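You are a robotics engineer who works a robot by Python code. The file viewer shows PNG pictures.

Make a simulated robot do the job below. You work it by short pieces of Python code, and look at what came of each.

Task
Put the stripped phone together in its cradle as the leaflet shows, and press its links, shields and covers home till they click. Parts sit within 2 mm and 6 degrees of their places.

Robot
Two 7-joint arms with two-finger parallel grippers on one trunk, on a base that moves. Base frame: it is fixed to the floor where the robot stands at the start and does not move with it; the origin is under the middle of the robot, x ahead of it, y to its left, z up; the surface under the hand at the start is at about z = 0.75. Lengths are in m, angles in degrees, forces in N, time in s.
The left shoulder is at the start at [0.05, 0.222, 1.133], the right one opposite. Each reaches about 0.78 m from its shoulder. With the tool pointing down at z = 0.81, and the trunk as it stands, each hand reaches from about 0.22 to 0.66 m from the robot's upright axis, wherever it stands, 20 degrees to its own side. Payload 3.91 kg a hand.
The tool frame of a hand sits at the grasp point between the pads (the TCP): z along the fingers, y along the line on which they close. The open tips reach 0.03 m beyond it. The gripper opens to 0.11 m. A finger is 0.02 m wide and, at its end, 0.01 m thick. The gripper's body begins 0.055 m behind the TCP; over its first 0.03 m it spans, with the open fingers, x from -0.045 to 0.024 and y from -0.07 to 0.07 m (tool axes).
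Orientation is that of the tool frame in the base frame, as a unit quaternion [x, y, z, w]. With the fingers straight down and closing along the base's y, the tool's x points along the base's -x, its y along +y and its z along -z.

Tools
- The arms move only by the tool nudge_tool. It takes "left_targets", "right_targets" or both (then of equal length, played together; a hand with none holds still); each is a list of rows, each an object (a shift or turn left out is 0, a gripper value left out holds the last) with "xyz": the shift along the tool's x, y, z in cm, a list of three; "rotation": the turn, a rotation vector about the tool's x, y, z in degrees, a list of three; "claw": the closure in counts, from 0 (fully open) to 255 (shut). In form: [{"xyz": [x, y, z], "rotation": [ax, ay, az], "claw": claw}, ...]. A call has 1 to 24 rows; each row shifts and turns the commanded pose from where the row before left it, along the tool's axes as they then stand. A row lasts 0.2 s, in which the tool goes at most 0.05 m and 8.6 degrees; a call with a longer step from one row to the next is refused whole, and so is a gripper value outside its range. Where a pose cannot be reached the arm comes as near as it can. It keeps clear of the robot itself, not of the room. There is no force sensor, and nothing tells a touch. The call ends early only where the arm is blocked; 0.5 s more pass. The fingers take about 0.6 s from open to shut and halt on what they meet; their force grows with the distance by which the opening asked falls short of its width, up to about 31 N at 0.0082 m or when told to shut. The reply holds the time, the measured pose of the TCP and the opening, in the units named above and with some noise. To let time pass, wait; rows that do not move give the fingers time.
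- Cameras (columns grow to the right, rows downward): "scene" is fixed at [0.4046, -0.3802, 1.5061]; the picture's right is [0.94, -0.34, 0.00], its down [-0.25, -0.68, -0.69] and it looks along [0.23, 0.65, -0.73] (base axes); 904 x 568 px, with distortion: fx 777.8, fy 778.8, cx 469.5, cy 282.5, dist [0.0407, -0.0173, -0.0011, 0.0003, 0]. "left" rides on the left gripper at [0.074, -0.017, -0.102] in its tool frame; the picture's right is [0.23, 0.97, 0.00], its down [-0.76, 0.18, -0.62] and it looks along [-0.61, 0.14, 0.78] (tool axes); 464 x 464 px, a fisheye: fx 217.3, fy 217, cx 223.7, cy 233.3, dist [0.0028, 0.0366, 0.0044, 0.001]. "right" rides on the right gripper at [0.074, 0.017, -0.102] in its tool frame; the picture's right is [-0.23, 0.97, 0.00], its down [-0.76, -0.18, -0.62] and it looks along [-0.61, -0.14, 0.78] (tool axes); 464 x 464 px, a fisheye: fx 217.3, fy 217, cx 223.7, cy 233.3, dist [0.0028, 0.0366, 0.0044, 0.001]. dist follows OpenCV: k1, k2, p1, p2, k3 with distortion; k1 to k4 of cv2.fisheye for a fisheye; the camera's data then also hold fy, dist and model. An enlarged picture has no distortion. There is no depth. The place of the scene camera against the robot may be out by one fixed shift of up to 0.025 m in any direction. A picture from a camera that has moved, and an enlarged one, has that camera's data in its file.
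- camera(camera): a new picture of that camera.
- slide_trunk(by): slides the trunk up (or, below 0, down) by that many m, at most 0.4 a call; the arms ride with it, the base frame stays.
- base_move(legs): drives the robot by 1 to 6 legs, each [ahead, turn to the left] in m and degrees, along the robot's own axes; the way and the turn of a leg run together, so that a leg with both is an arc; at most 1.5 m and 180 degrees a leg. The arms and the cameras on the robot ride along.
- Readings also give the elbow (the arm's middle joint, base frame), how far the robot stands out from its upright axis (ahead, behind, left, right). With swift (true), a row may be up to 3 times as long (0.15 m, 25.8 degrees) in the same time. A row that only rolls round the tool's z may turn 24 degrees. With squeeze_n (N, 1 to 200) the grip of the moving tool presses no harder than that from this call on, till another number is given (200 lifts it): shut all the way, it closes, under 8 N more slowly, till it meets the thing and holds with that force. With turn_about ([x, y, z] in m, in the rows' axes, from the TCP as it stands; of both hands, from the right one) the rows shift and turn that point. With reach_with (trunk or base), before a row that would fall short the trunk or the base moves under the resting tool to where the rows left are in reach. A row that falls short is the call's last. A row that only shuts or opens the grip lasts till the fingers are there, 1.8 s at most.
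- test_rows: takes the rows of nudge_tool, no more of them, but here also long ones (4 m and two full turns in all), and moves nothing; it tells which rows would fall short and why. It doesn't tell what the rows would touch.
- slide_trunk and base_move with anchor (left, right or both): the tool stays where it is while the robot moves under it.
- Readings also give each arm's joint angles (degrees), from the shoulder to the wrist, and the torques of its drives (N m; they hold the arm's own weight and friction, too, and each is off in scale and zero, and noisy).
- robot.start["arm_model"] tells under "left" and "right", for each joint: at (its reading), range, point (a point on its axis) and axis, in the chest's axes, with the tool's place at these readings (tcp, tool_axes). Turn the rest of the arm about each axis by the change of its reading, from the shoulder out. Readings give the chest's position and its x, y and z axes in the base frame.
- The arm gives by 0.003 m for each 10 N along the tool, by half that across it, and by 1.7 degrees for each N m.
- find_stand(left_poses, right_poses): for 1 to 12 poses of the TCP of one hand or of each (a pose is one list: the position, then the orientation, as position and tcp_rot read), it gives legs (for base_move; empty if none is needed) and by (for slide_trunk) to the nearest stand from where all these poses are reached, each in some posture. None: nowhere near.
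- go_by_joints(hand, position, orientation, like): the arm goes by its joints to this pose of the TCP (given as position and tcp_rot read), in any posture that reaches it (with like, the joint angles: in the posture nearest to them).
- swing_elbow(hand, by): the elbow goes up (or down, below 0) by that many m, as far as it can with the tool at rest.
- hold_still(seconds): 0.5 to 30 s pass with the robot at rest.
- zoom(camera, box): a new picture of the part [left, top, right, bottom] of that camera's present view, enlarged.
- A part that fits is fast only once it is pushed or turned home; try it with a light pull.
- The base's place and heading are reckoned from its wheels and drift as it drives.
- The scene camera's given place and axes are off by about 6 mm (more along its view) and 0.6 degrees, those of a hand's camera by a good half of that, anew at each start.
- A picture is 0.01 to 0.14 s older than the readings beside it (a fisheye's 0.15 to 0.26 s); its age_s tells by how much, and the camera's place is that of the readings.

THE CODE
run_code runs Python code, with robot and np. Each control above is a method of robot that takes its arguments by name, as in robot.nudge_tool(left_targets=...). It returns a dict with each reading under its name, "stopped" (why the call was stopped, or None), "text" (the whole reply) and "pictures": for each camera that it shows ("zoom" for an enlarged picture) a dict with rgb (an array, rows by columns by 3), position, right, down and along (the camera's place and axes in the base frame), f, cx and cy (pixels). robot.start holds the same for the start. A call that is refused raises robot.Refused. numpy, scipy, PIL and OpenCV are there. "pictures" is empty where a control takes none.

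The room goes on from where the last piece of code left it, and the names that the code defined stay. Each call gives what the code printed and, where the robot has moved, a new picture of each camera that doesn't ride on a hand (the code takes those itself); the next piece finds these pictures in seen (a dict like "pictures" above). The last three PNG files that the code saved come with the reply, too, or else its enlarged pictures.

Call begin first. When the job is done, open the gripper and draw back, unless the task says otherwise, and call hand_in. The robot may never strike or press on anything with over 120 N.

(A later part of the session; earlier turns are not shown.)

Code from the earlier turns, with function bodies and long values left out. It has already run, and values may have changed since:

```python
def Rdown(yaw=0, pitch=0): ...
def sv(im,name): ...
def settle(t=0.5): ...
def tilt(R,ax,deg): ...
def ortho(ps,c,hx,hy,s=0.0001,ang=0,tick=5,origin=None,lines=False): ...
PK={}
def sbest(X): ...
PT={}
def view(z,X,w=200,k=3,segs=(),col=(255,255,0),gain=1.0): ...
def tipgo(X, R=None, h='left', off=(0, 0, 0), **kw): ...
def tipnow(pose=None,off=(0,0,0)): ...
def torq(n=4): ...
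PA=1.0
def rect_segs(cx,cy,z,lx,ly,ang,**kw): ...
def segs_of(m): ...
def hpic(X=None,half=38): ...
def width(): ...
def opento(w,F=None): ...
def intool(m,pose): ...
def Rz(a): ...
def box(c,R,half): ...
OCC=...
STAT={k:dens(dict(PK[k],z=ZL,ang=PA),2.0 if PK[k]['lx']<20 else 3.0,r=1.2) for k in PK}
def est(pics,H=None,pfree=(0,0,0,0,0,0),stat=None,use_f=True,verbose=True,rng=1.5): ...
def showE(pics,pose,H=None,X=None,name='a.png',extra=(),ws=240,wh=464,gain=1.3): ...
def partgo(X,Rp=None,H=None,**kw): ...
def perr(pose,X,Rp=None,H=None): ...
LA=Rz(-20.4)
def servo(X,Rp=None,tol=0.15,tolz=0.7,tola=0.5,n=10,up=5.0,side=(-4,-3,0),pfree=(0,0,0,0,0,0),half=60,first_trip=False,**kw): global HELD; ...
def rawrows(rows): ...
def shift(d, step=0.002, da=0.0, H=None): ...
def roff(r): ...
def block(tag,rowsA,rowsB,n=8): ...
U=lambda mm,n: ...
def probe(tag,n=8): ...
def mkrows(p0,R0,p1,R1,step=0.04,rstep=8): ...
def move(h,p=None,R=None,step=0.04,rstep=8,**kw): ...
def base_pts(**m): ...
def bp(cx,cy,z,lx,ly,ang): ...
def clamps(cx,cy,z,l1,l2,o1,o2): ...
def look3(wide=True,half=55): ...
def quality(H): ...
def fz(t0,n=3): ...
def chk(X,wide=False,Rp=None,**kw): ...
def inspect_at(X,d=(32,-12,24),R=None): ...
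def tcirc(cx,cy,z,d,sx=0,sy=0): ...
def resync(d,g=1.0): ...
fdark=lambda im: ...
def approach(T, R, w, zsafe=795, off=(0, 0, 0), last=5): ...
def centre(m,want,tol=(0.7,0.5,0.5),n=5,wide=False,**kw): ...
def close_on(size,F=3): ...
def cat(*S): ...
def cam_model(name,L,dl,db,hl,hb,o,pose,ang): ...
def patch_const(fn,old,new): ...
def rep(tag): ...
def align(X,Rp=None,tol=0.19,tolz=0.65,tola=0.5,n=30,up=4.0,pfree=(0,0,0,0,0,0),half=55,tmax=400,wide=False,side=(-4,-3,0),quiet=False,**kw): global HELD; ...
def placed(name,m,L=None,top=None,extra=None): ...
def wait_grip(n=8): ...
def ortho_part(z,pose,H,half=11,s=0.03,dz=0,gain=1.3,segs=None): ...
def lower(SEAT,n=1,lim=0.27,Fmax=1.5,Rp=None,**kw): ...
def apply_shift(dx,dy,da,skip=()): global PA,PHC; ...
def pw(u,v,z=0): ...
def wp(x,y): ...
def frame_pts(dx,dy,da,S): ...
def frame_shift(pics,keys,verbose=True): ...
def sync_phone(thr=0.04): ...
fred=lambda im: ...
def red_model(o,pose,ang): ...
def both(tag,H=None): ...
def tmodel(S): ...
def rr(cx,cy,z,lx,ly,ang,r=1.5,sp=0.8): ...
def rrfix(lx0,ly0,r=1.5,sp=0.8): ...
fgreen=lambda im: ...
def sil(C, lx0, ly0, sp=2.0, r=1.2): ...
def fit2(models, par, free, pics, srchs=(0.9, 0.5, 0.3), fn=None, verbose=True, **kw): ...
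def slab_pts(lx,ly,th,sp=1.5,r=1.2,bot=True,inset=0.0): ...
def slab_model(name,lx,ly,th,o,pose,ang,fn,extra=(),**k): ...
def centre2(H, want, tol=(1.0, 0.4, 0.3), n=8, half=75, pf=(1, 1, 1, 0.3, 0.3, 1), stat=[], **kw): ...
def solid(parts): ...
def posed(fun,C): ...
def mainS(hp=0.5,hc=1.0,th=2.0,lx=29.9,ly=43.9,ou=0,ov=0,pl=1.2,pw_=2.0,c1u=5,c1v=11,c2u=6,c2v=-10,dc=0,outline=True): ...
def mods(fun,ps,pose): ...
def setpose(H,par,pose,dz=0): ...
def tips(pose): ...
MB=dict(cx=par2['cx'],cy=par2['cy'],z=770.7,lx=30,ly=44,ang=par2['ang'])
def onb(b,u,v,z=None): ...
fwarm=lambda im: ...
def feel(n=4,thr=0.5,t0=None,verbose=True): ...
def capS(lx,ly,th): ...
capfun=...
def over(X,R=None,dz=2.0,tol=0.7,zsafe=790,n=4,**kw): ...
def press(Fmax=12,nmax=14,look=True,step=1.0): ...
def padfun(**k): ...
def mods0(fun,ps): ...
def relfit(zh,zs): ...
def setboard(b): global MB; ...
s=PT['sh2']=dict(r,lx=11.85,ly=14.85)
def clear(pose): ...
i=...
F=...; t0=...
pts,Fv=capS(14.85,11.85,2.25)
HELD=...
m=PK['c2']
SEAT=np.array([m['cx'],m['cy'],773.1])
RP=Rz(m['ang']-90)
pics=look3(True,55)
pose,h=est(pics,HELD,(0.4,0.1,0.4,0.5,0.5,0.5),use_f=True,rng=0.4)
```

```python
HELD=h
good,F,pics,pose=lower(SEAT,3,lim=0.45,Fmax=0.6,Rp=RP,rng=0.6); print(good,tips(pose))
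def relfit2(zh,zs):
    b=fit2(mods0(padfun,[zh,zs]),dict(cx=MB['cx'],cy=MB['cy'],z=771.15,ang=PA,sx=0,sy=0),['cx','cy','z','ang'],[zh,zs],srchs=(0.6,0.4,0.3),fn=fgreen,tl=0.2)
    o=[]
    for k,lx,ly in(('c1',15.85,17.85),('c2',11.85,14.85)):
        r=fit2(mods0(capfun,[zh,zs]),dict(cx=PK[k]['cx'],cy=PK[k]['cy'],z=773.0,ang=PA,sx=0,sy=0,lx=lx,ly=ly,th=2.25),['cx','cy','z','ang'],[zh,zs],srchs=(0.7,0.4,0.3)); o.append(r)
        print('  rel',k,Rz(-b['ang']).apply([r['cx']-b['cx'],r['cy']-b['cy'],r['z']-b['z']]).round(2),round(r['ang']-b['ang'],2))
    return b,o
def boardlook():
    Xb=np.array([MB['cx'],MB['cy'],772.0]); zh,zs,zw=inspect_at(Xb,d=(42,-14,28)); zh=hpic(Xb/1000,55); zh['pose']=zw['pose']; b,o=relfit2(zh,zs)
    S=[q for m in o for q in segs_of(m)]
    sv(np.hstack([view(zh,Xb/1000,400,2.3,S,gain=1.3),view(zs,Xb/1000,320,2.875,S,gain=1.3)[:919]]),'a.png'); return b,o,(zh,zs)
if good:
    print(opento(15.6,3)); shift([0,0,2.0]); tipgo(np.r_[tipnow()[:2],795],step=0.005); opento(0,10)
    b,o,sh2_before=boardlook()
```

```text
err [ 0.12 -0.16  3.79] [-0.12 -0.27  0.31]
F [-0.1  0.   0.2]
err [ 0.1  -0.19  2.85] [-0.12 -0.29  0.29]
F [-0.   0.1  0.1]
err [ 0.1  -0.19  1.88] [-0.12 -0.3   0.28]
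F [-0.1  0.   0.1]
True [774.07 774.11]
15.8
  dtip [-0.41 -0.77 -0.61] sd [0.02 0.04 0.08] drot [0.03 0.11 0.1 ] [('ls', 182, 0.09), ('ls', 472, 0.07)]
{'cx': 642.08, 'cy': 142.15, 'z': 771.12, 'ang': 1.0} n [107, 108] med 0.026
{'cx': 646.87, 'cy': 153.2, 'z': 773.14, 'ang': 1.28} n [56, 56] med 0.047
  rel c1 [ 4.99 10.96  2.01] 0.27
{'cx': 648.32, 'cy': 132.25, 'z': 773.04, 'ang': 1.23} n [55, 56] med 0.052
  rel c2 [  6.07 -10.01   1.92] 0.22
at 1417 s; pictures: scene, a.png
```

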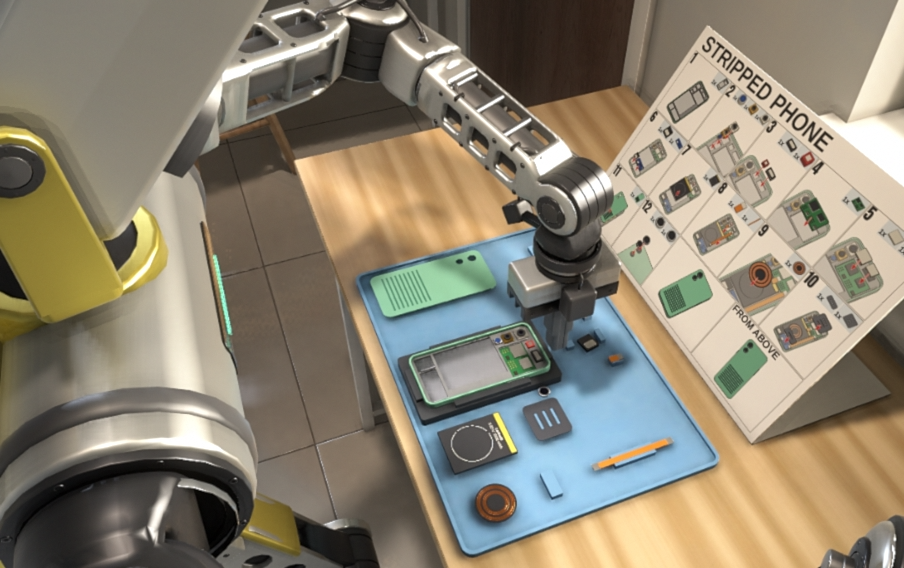

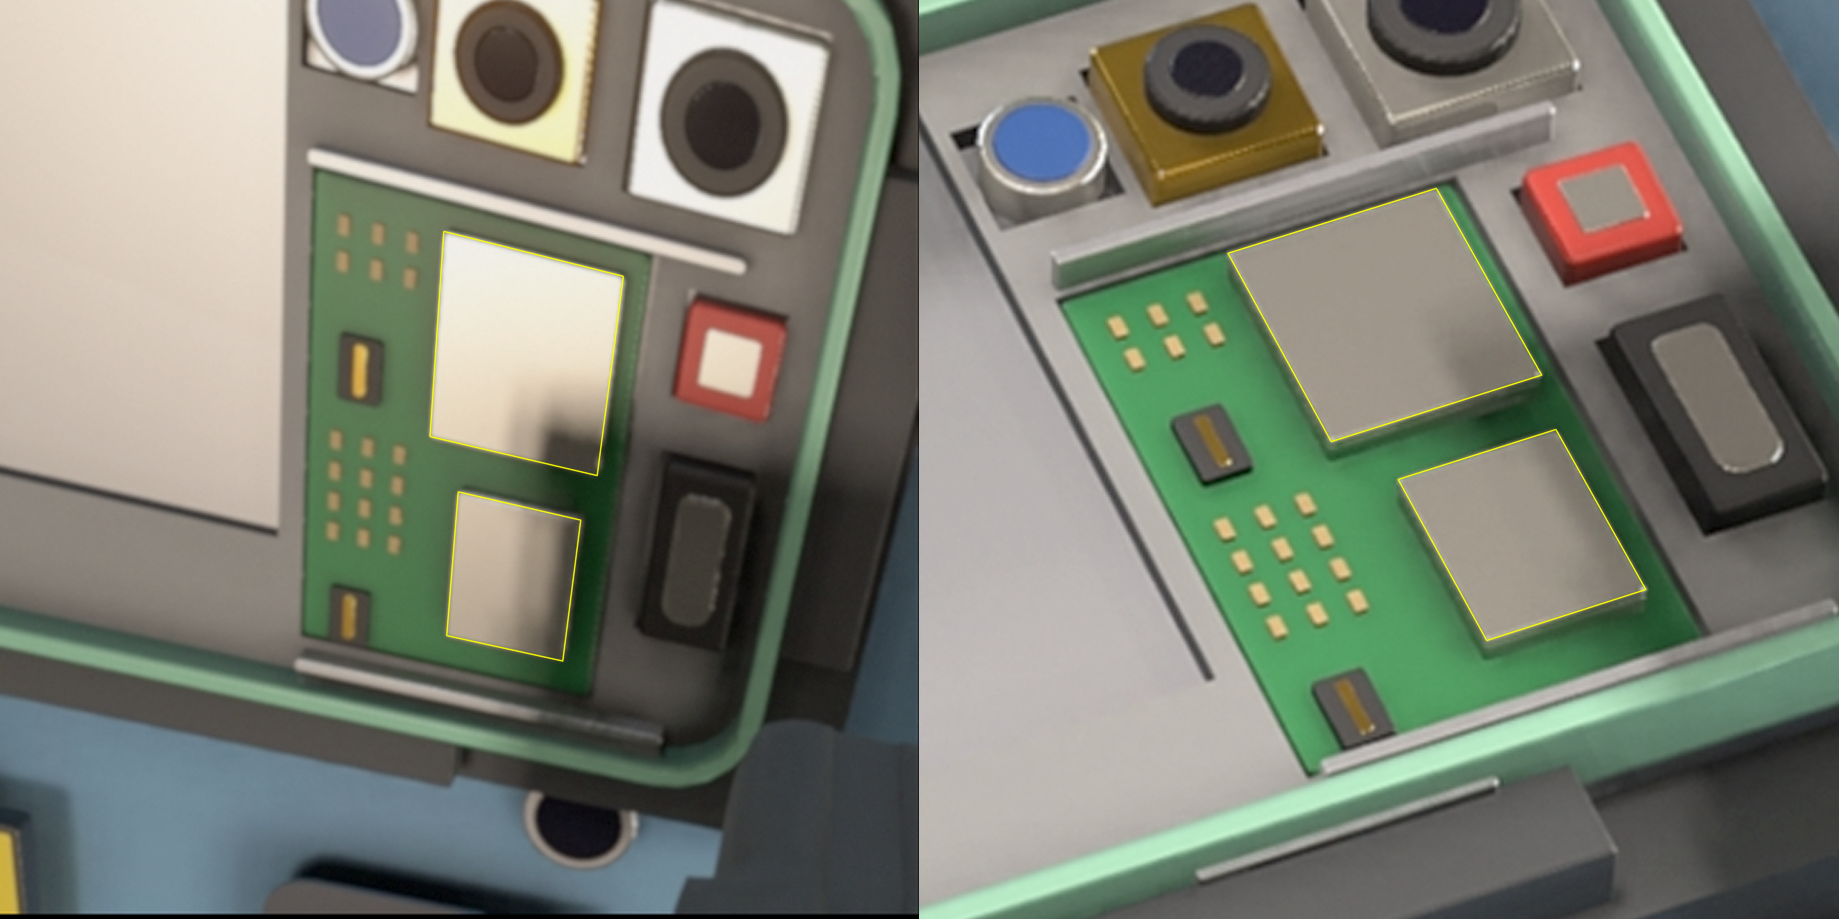

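```python
setboard(b); SH2=o[1]; OCC['sh2']=box([SH2['cx'],SH2['cy'],772],Rz(PA),[6,7.5,1.05])
def drag(X,d,Fn=0.9,tol=0.6):
    pics,pose=over(X,dz=1.6,tol=tol)
    F,t0=feel(4,thr=Fn)
    shift(d); print('after drag F',fz(t0,3).round(1)); shift([0,0,3.0],0.003)
X=np.array([SH2['cx']-0.5,SH2['cy']-0.5,773.1])
drag(X,LA.apply([0,-1.0,0]))
b,o,_=boardlook()
```

```text
dtip [-0.73  0.01 -0.35] sd [0.02 0.02 0.05] drot [ 0.13 -0.04  0.31] [('ls', 188, 0.07), ('ls', 385, 0.08)]
over err [-0.68  0.02 -0.31]
over err [ 0.31 -0.29 -0.31]
F [ 0.1 -0.   0. ] cmd z 773.45
F [0.1 0.2 2.4] cmd z 772.45
after drag F [ 0.1 -0.   2.4]
  dtip [-0.63 -1.06 -0.08] sd [0.02 0.04 0.08] drot [0.02 0.15 0.09] [('ls', 178, 0.12), ('ls', 469, 0.06)]
{'cx': 642.07, 'cy': 142.07, 'z': 771.11, 'ang': 0.96} n [108, 108] med 0.024
{'cx': 646.87, 'cy': 153.12, 'z': 773.13, 'ang': 1.26} n [56, 56] med 0.049
  rel c1 [ 4.98 10.97  2.01] 0.29
{'cx': 648.23, 'cy': 132.23, 'z': 773.07, 'ang': 1.13} n [55, 56] med 0.059
  rel c2 [ 5.99 -9.94  1.95] 0.17
at 1434 s; pictures: scene, a.png
```

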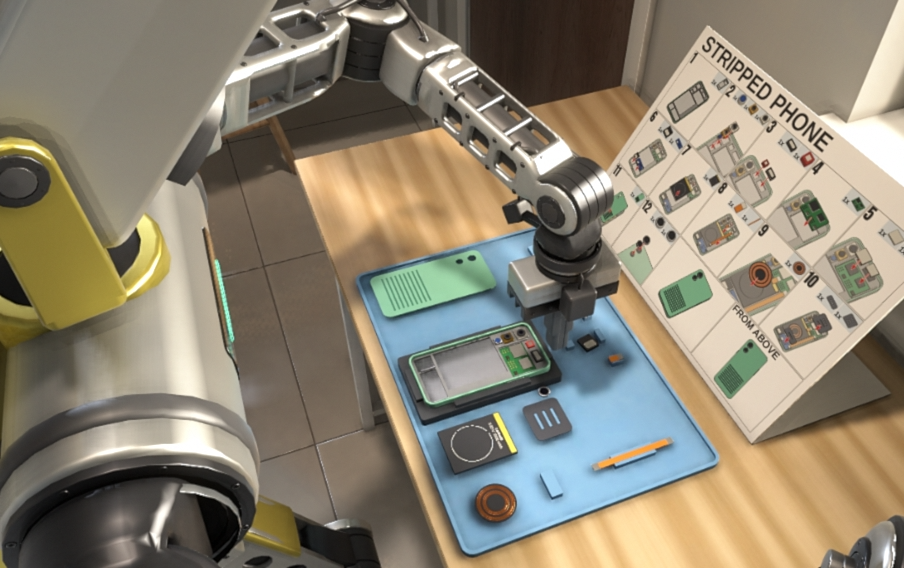

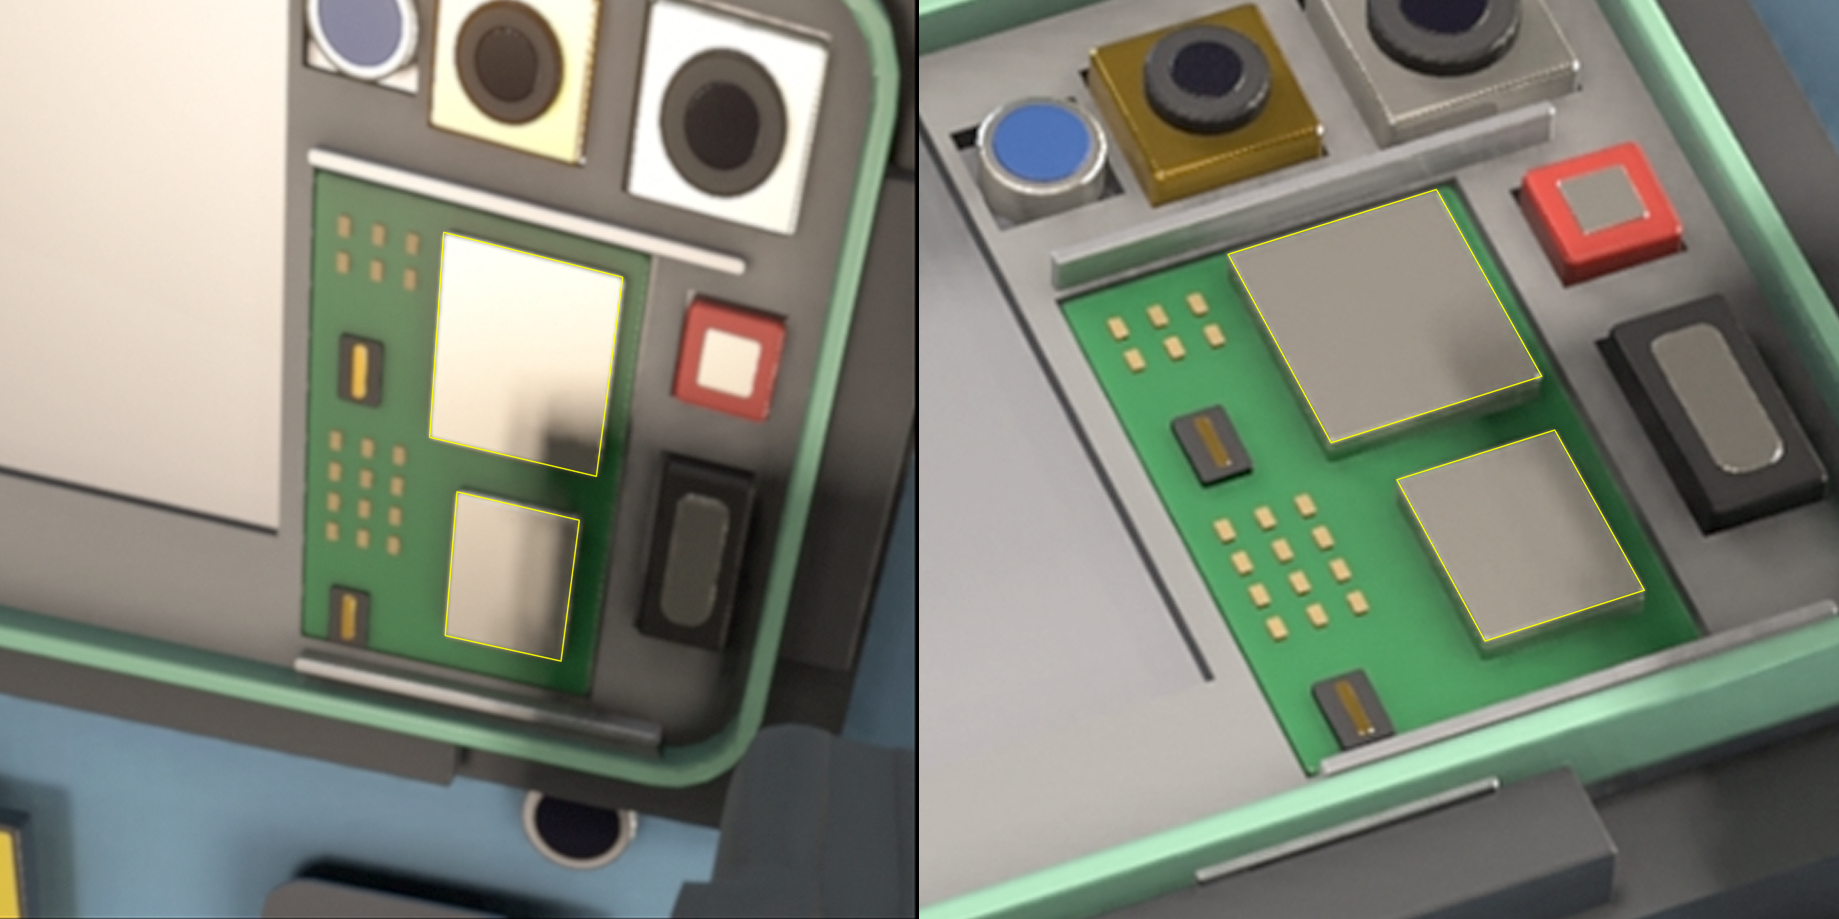

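```python
setboard(b); SH2=o[1]
X=np.array([SH2['cx']-0.7,SH2['cy']-0.2,773.1])
pics,pose=over(X,dz=1.6,tol=0.7)
log,t0,z0=press(Fmax=14,look=False)
robot.hold_still(seconds=1.0)
tipgo(np.r_[tipnow()[:2],777],step=0.002)
b,o,_=boardlook(); sync_phone()
```

```text
dtip [-0.28  0.42  0.18] sd [0.02 0.02 0.05] drot [ 0.1  -0.02  0.29] [('ls', 189, 0.08), ('ls', 382, 0.07)]
over err [-0.27  0.45  0.23]
cmd 773.9 F [ 0.2  0.2 -0.3] tip nan
cmd 772.9 F [0.4 0.3 0.8] tip nan
cmd 771.9 F [0.1 0.5 2.5] tip nan
cmd 770.9 F [-0.3  0.7  5. ] tip nan
cmd 769.9 F [-0.7  1.2  7.3] tip nan
cmd 768.9 F [-1.3  1.8  9.4] tip nan
cmd 767.9 F [-1.8  2.1 11.6] tip nan
cmd 766.9 F [-2.3  2.5 13.8] tip nan
cmd 765.9 F [-2.8  3.  16. ] tip nan
  dtip [ 0.33  0.35 -0.49] sd [0.02 0.04 0.08] drot [-0.01  0.09  0.06] [('ls', 182, 0.11), ('ls', 468, 0.07)]
{'cx': 642.11, 'cy': 141.9, 'z': 771.17, 'ang': 0.99} n [108, 108] med 0.026
{'cx': 646.88, 'cy': 153.01, 'z': 773.1, 'ang': 1.3} n [56, 56] med 0.043
  rel c1 [ 4.96 11.02  1.93] 0.32
{'cx': 648.25, 'cy': 132.1, 'z': 773.05, 'ang': 1.17} n [56, 56] med 0.052
  rel c2 [ 5.98 -9.9   1.87] 0.18
{'dx': 0.07, 'dy': -0.1, 'da': 0.05} n 227 med 0.004
at 1456 s; pictures: scene, a.png
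```

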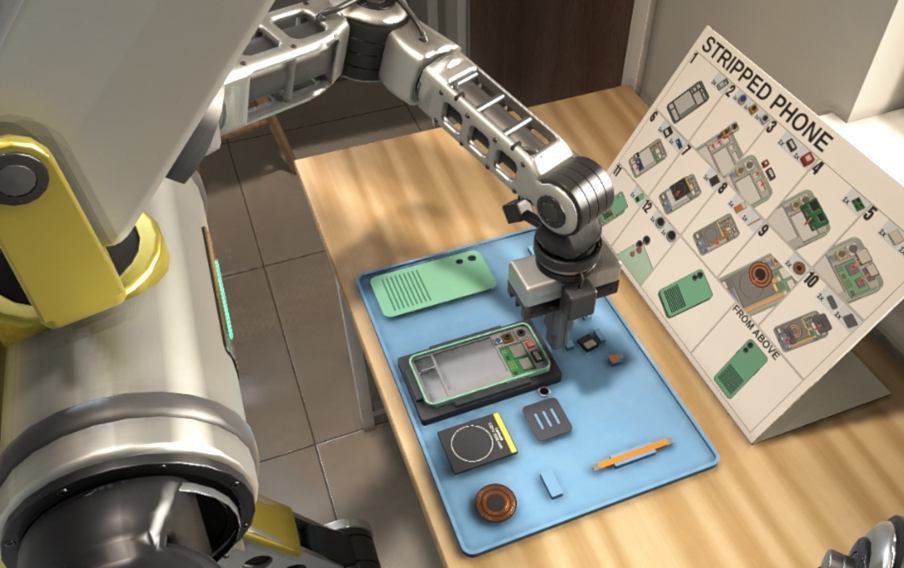

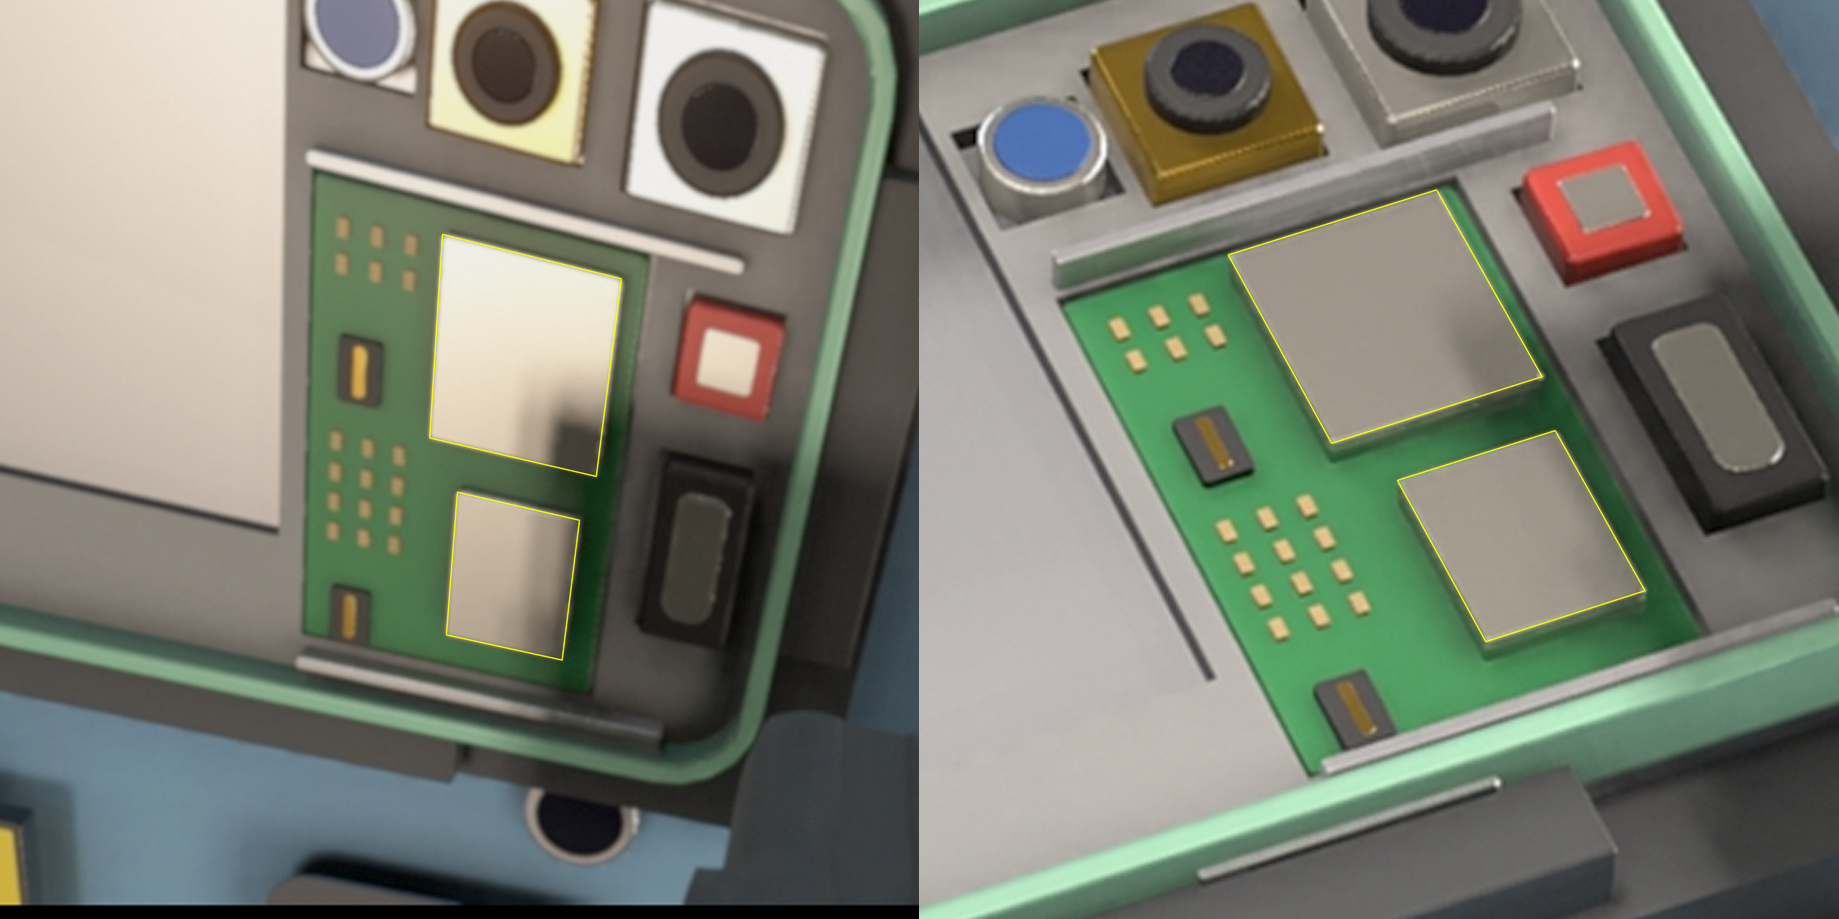

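```python
setboard(b)
def sidepush(k,lx,dv=0.0,Fmax=2.5):
    c=PK[k]; U=Rz(PA).apply([1,0,0]); R=tilt(Rdown(PA-90),'y',10); off=(0,10.75,0)
    X=np.array([c['cx'],c['cy']+dv,772.1])-U*(lx/2+2.0)
    tipgo(np.r_[tipnow()[:2],800]); tipgo(X+[0,0,20],R,off=off); tipgo(X+[0,0,6],R,off=off,step=0.005); tipgo(X+[0,0,3],R,off=off,step=0.002)
    for i in range(4):
        settle(); pics=look3(True); pose,_=est(pics,None,use_f=False,verbose=(i==0),rng=2.0); e=tipnow(pose,off)-X-[0,0,3]; resync(tipnow(pose)-tipnow(),0.8); print('err',e.round(2))
        if np.abs(e).max()<0.5: break
        tipgo(X+[0,0,5],R,off=off,step=0.003); tipgo(X+[0,0,3],R,off=off,step=0.002)
    t0,_=torq(4)
    for i in range(3):
        shift([0,0,-1.0]); F=fz(t0,2); print('down',F.round(1))
        if F[2]>0.8: shift([0,0,1.0]); break
    for i in range(5):
        shift(U*1.0); F=fz(t0,3); pics=look3(True); pose,_=est(pics,None,use_f=False,verbose=False); print('push',F.round(1),'edge',(tipnow(pose,off)-X).round(2))
        if np.linalg.norm(F)>Fmax: break
    showE(pics[:2],pose,None,name='b.png',ws=300)
    shift(-U*2.0); shift([0,0,5.0],0.003)
sidepush('c1',16,dv=-1.0)
tipgo(np.r_[tipnow()[:2],798],step=0.01)
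b,o,_=boardlook(); sync_phone()
```

```text
dtip [ 0.35 -0.04 -0.27] sd [0.02 0.02 0.06] drot [ 0.09 -0.07  0.06] [('ls', 177, 0.07), ('ls', 427, 0.1)]
err [ 0.32 -0.01 -0.26]
down [ 0.1  0.1 -0.1]
down [0.1 0.2 0. ]
down [ 0.   0.3 -0.2]
push [ 0.  -0.  -0.2] edge [ 1.7  -0.44 -0.16]
push [ 0.1  0.  -0.1] edge [ 2.43  0.09 -0.12]
push [-0.   0.  -0.2] edge [ 3.41 -0.15  0.22]
push [-2.  -0.2  0.2] edge [4.17 0.38 0.3 ]
push [-3.2  0.8  0.4] edge [4.18 0.28 0.44]
  dtip [ 0.8  -0.16 -0.82] sd [0.02 0.04 0.08] drot [-0.05  0.34  0.12] [('ls', 171, 0.09), ('ls', 440, 0.08)]
{'cx': 642.46, 'cy': 141.65, 'z': 771.7, 'ang': 1.0} n [78, 108] med 0.023
{'cx': 647.19, 'cy': 152.68, 'z': 773.72, 'ang': 1.13} n [43, 56] med 0.032
  rel c1 [ 4.93 10.94  2.02] 0.13
{'cx': 648.41, 'cy': 132.19, 'z': 773.08, 'ang': 1.24} n [56, 38] med 0.04
  rel c2 [ 5.79 -9.56  1.38] 0.24
{'dx': 0.03, 'dy': -0.0, 'da': 0.0} n 227 med 0.005
at 1479 s; pictures: scene, b.png, a.png
```

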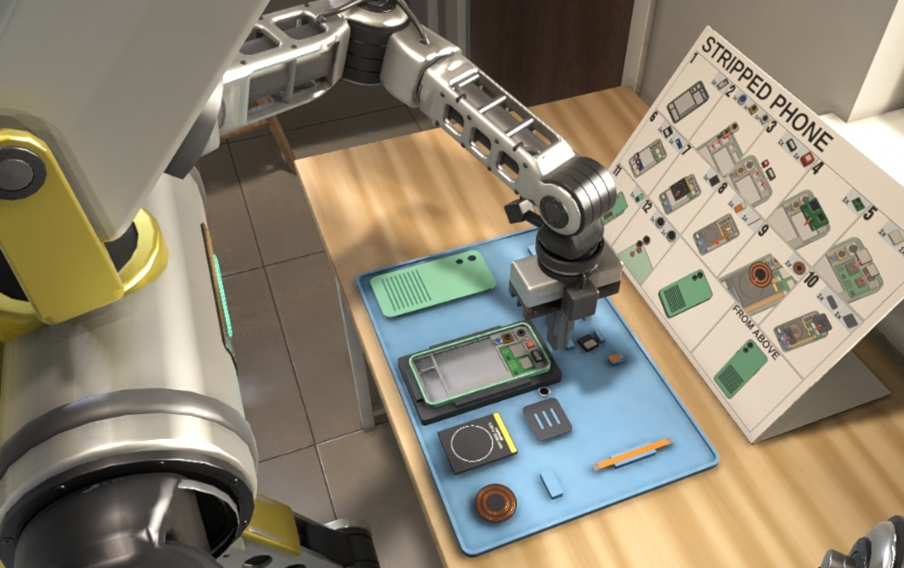

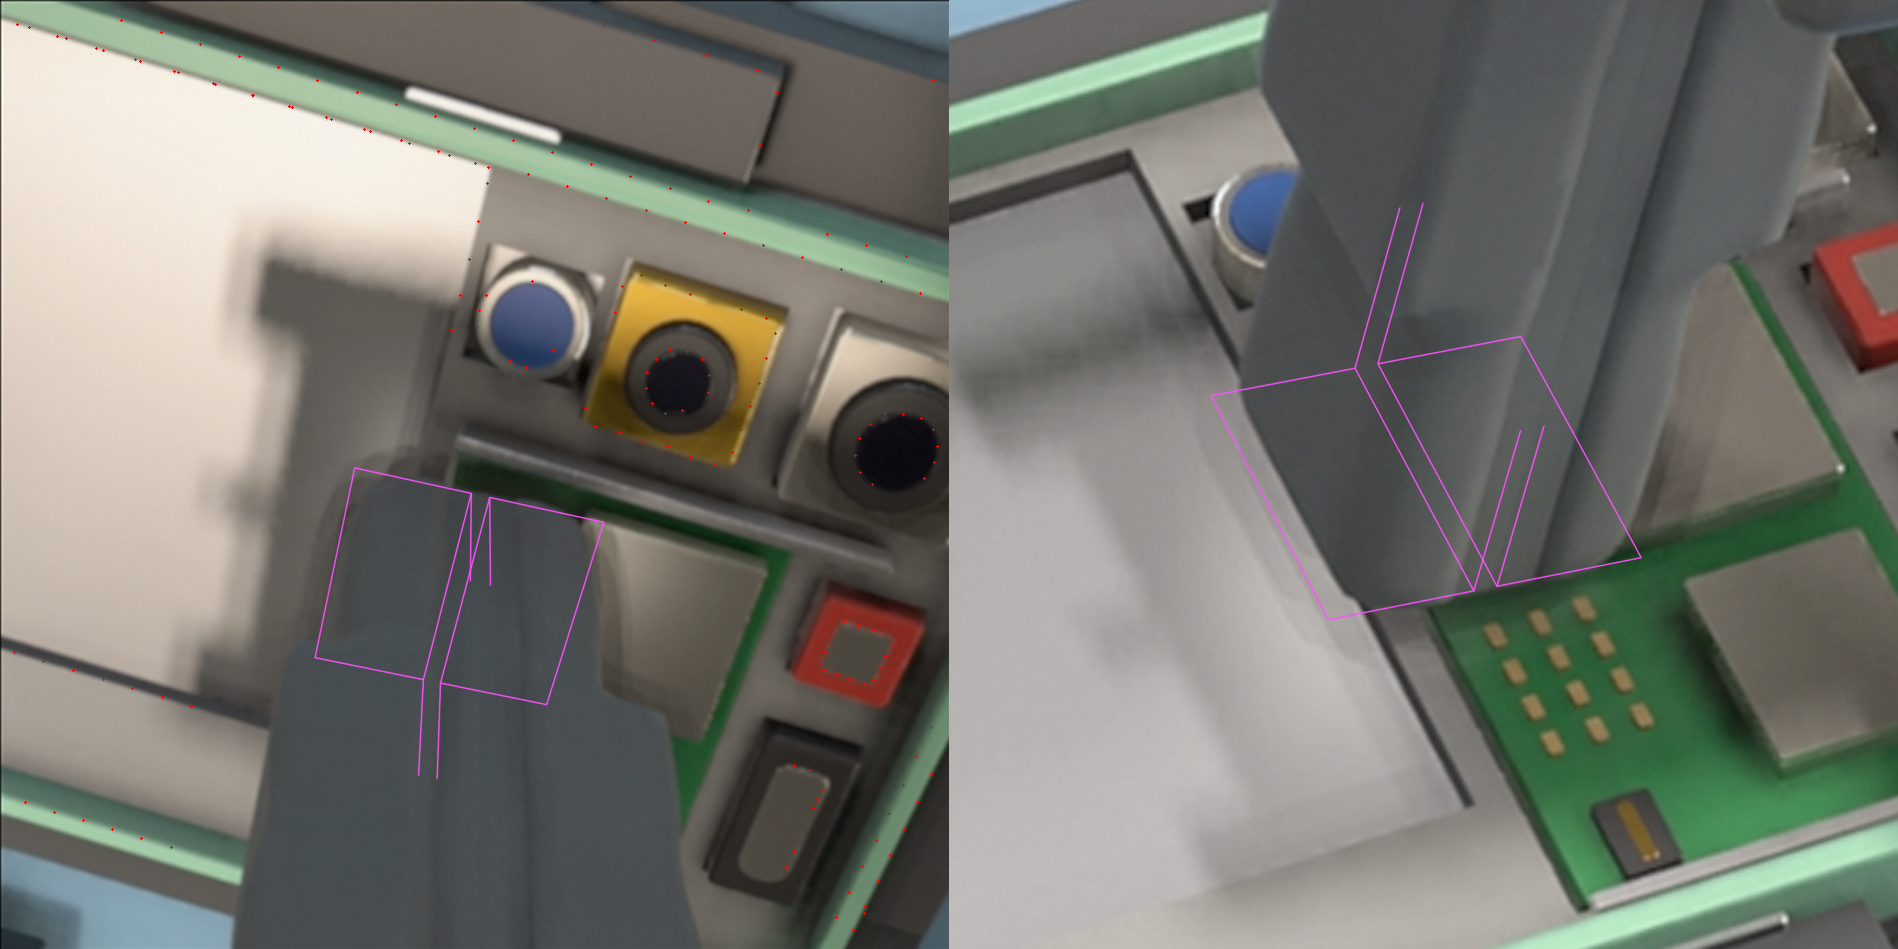

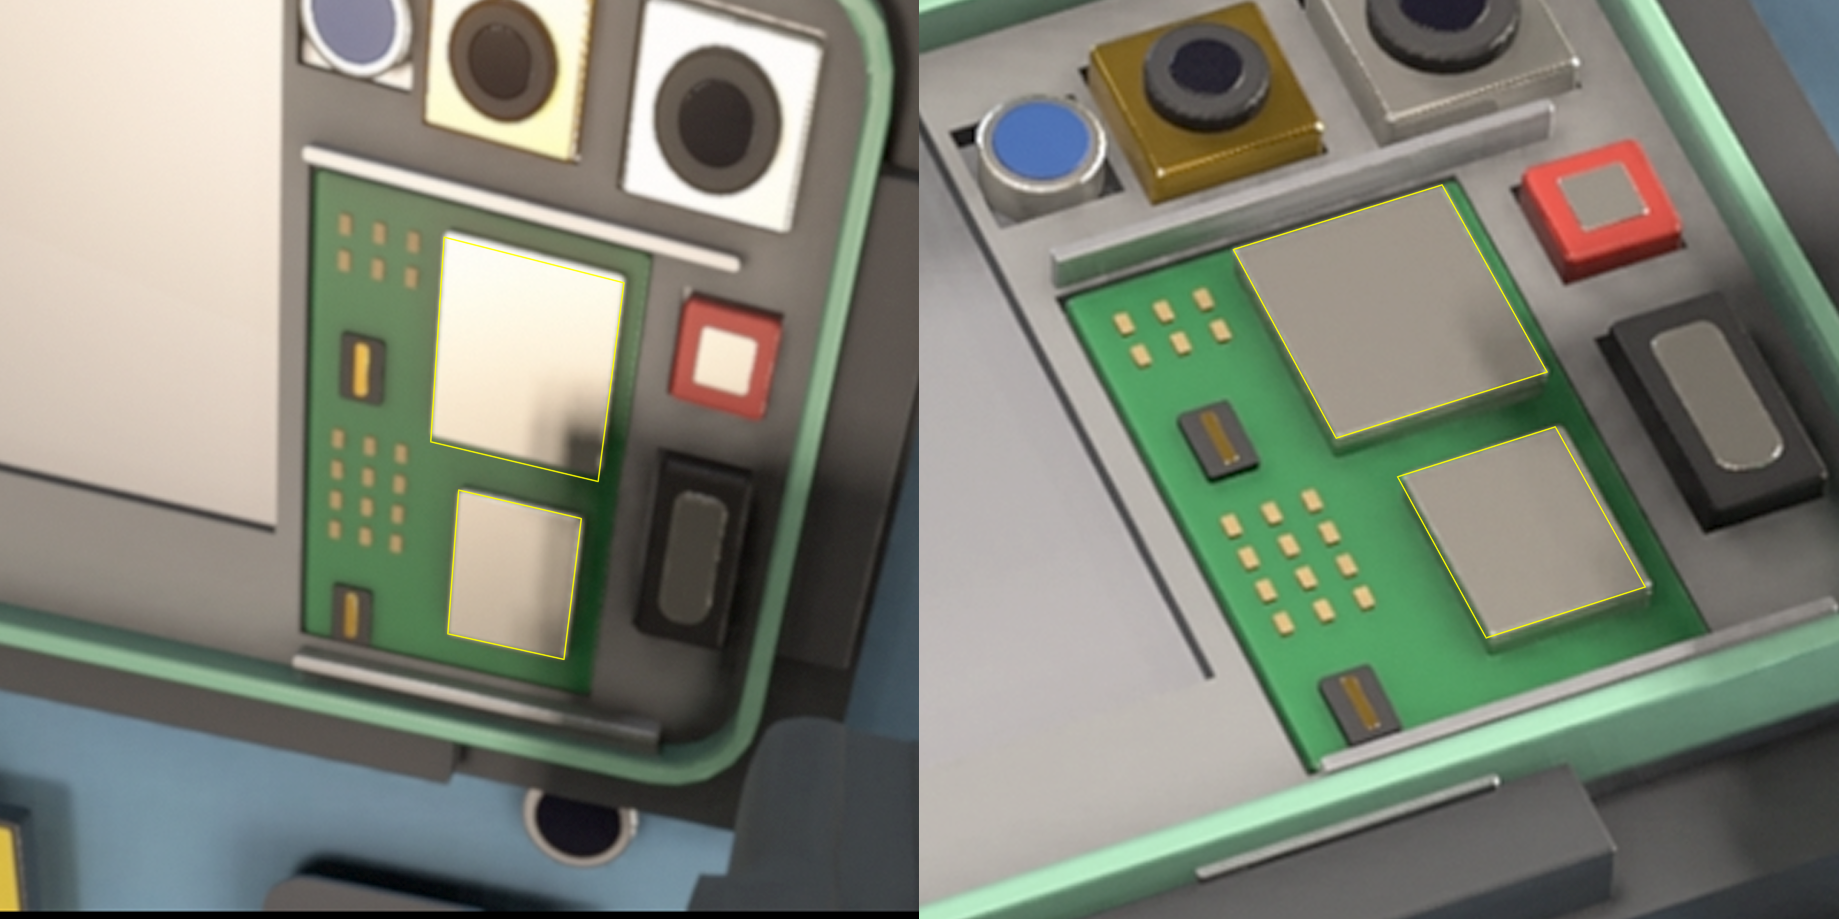

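```python
STAT.pop('mpads')
Xb=np.array([MB['cx'],MB['cy'],772.0]); MB['cx']+=0.45
for k in('c1','c2'): PK[k]['cx']+=0.45
b,o,_=boardlook(); setboard(b); print(PK['main'])
```

```text
dtip [ 0.46  0.   -0.81] sd [0.02 0.04 0.09] drot [0.12 0.44 0.13] [('ls', 132, 0.09), ('ls', 416, 0.07)]
{'cx': 642.61, 'cy': 141.98, 'z': 771.24, 'ang': 1.02} n [108, 108] med 0.022
{'cx': 647.37, 'cy': 153.07, 'z': 773.2, 'ang': 1.27} n [56, 56] med 0.046
  rel c1 [ 4.95 11.    1.95] 0.25
{'cx': 648.75, 'cy': 132.18, 'z': 773.12, 'ang': 1.28} n [56, 56] med 0.039
  rel c2 [ 5.96 -9.9   1.88] 0.25
{'cx': np.float64(642.4171837751148), 'cy': np.float64(142.04456944124865), 'z': 770.7, 'lx': np.float64(30.506633438290507), 'ly': np.float64(44.46155957460951), 'ang': np.float64(1.0374085004006512)}
at 1480 s; pictures: scene, a.png
```

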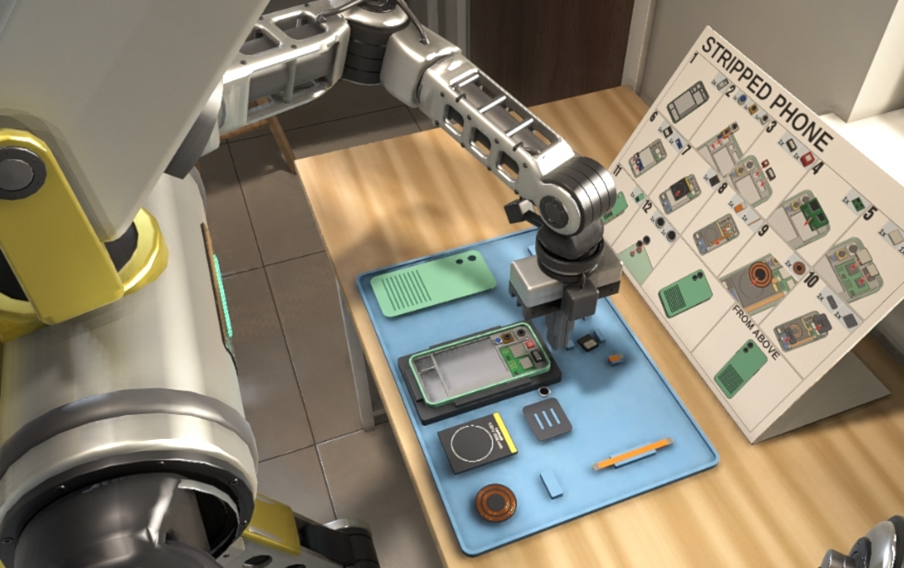

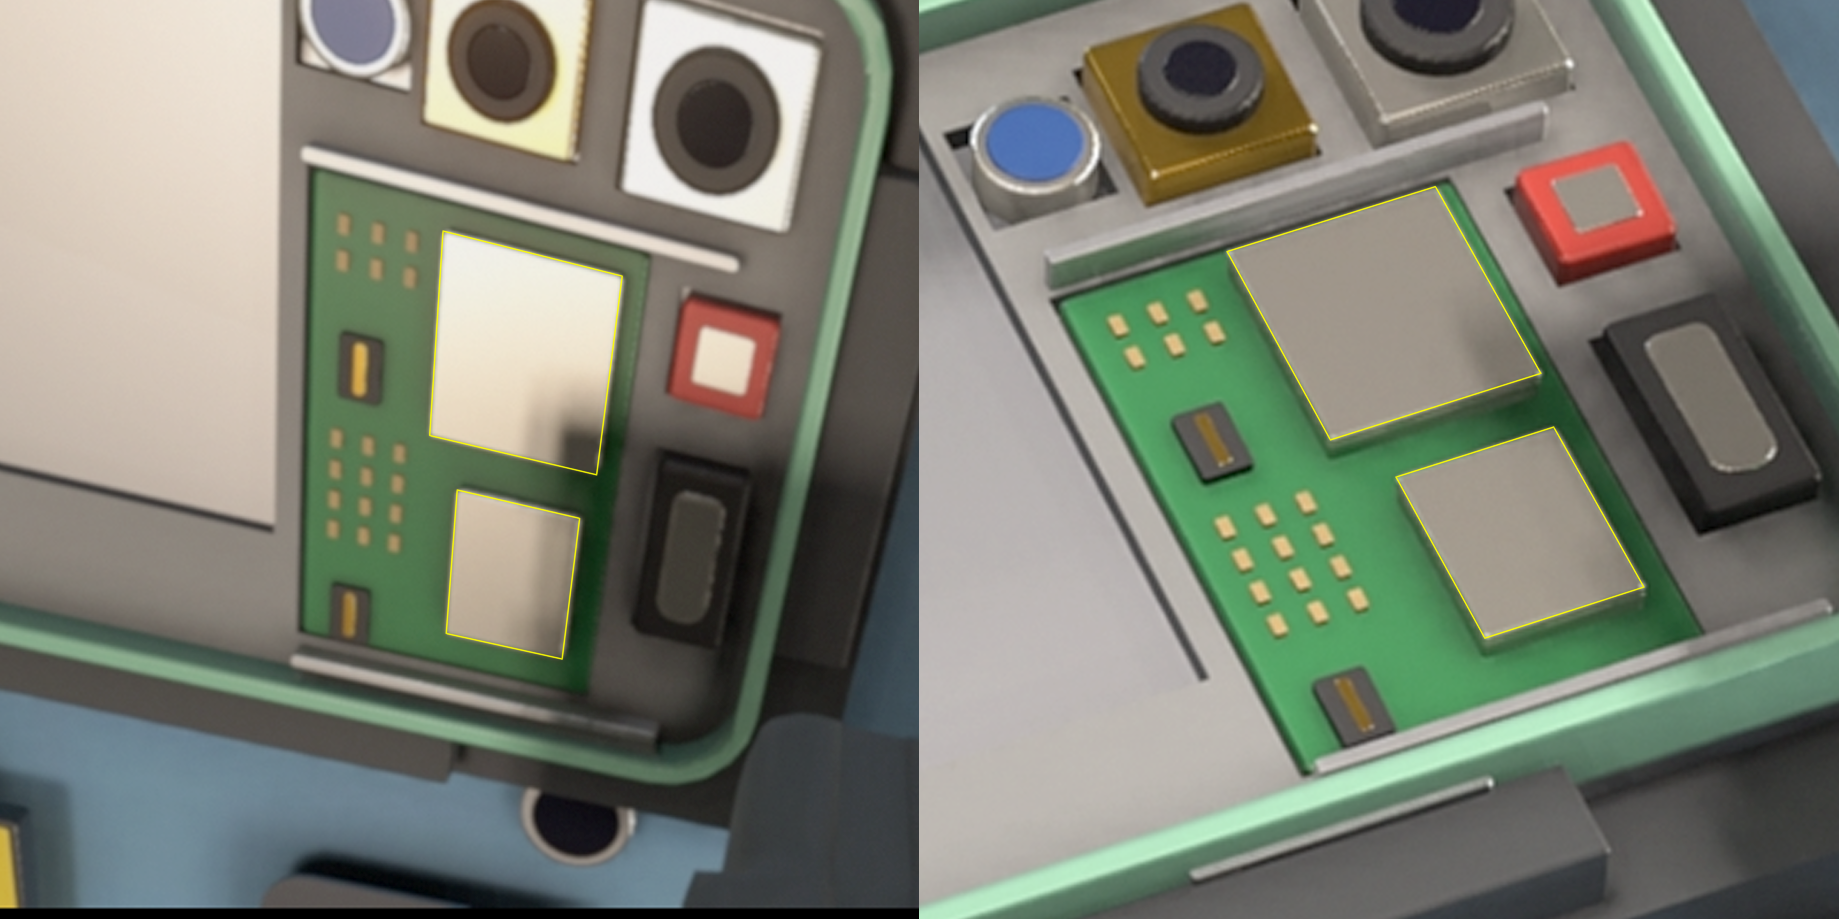

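```python
STAT.pop('mpads',None)
s=PT['spk']; S0=np.array([s['cx'],s['cy'],s['z']])
tipgo(np.r_[tipnow()[:2],800]); tipgo(S0+[4,-40,40],Rdown(-89)); tipgo(S0+[4,-40,28],step=0.01); settle()
zh=hpic(S0/1000,60); zw=hpic((S0+[-80,0,0])/1000,130); pose,_=est([zh,zw],None); zs=sbest(S0/1000)
sv(np.hstack([ortho(zh,S0/1000,0.032,0.03,0.000065),ortho(zs,S0/1000,0.032,0.03,0.000065)]),'a.png')
c=np.r_[S0[:2],760.9]/1000
sv(np.hstack([ortho(zh,c,0.032,0.03,0.000065),ortho(zs,c,0.032,0.03,0.000065)]),'b.png')
```

```text
dtip [-0.44  0.32  0.24] sd [0.04 0.05 0.12] drot [0.01 0.   0.1 ] [('ls', 404, 0.08)]
at 1482 s; pictures: scene, a.png, b.png
```

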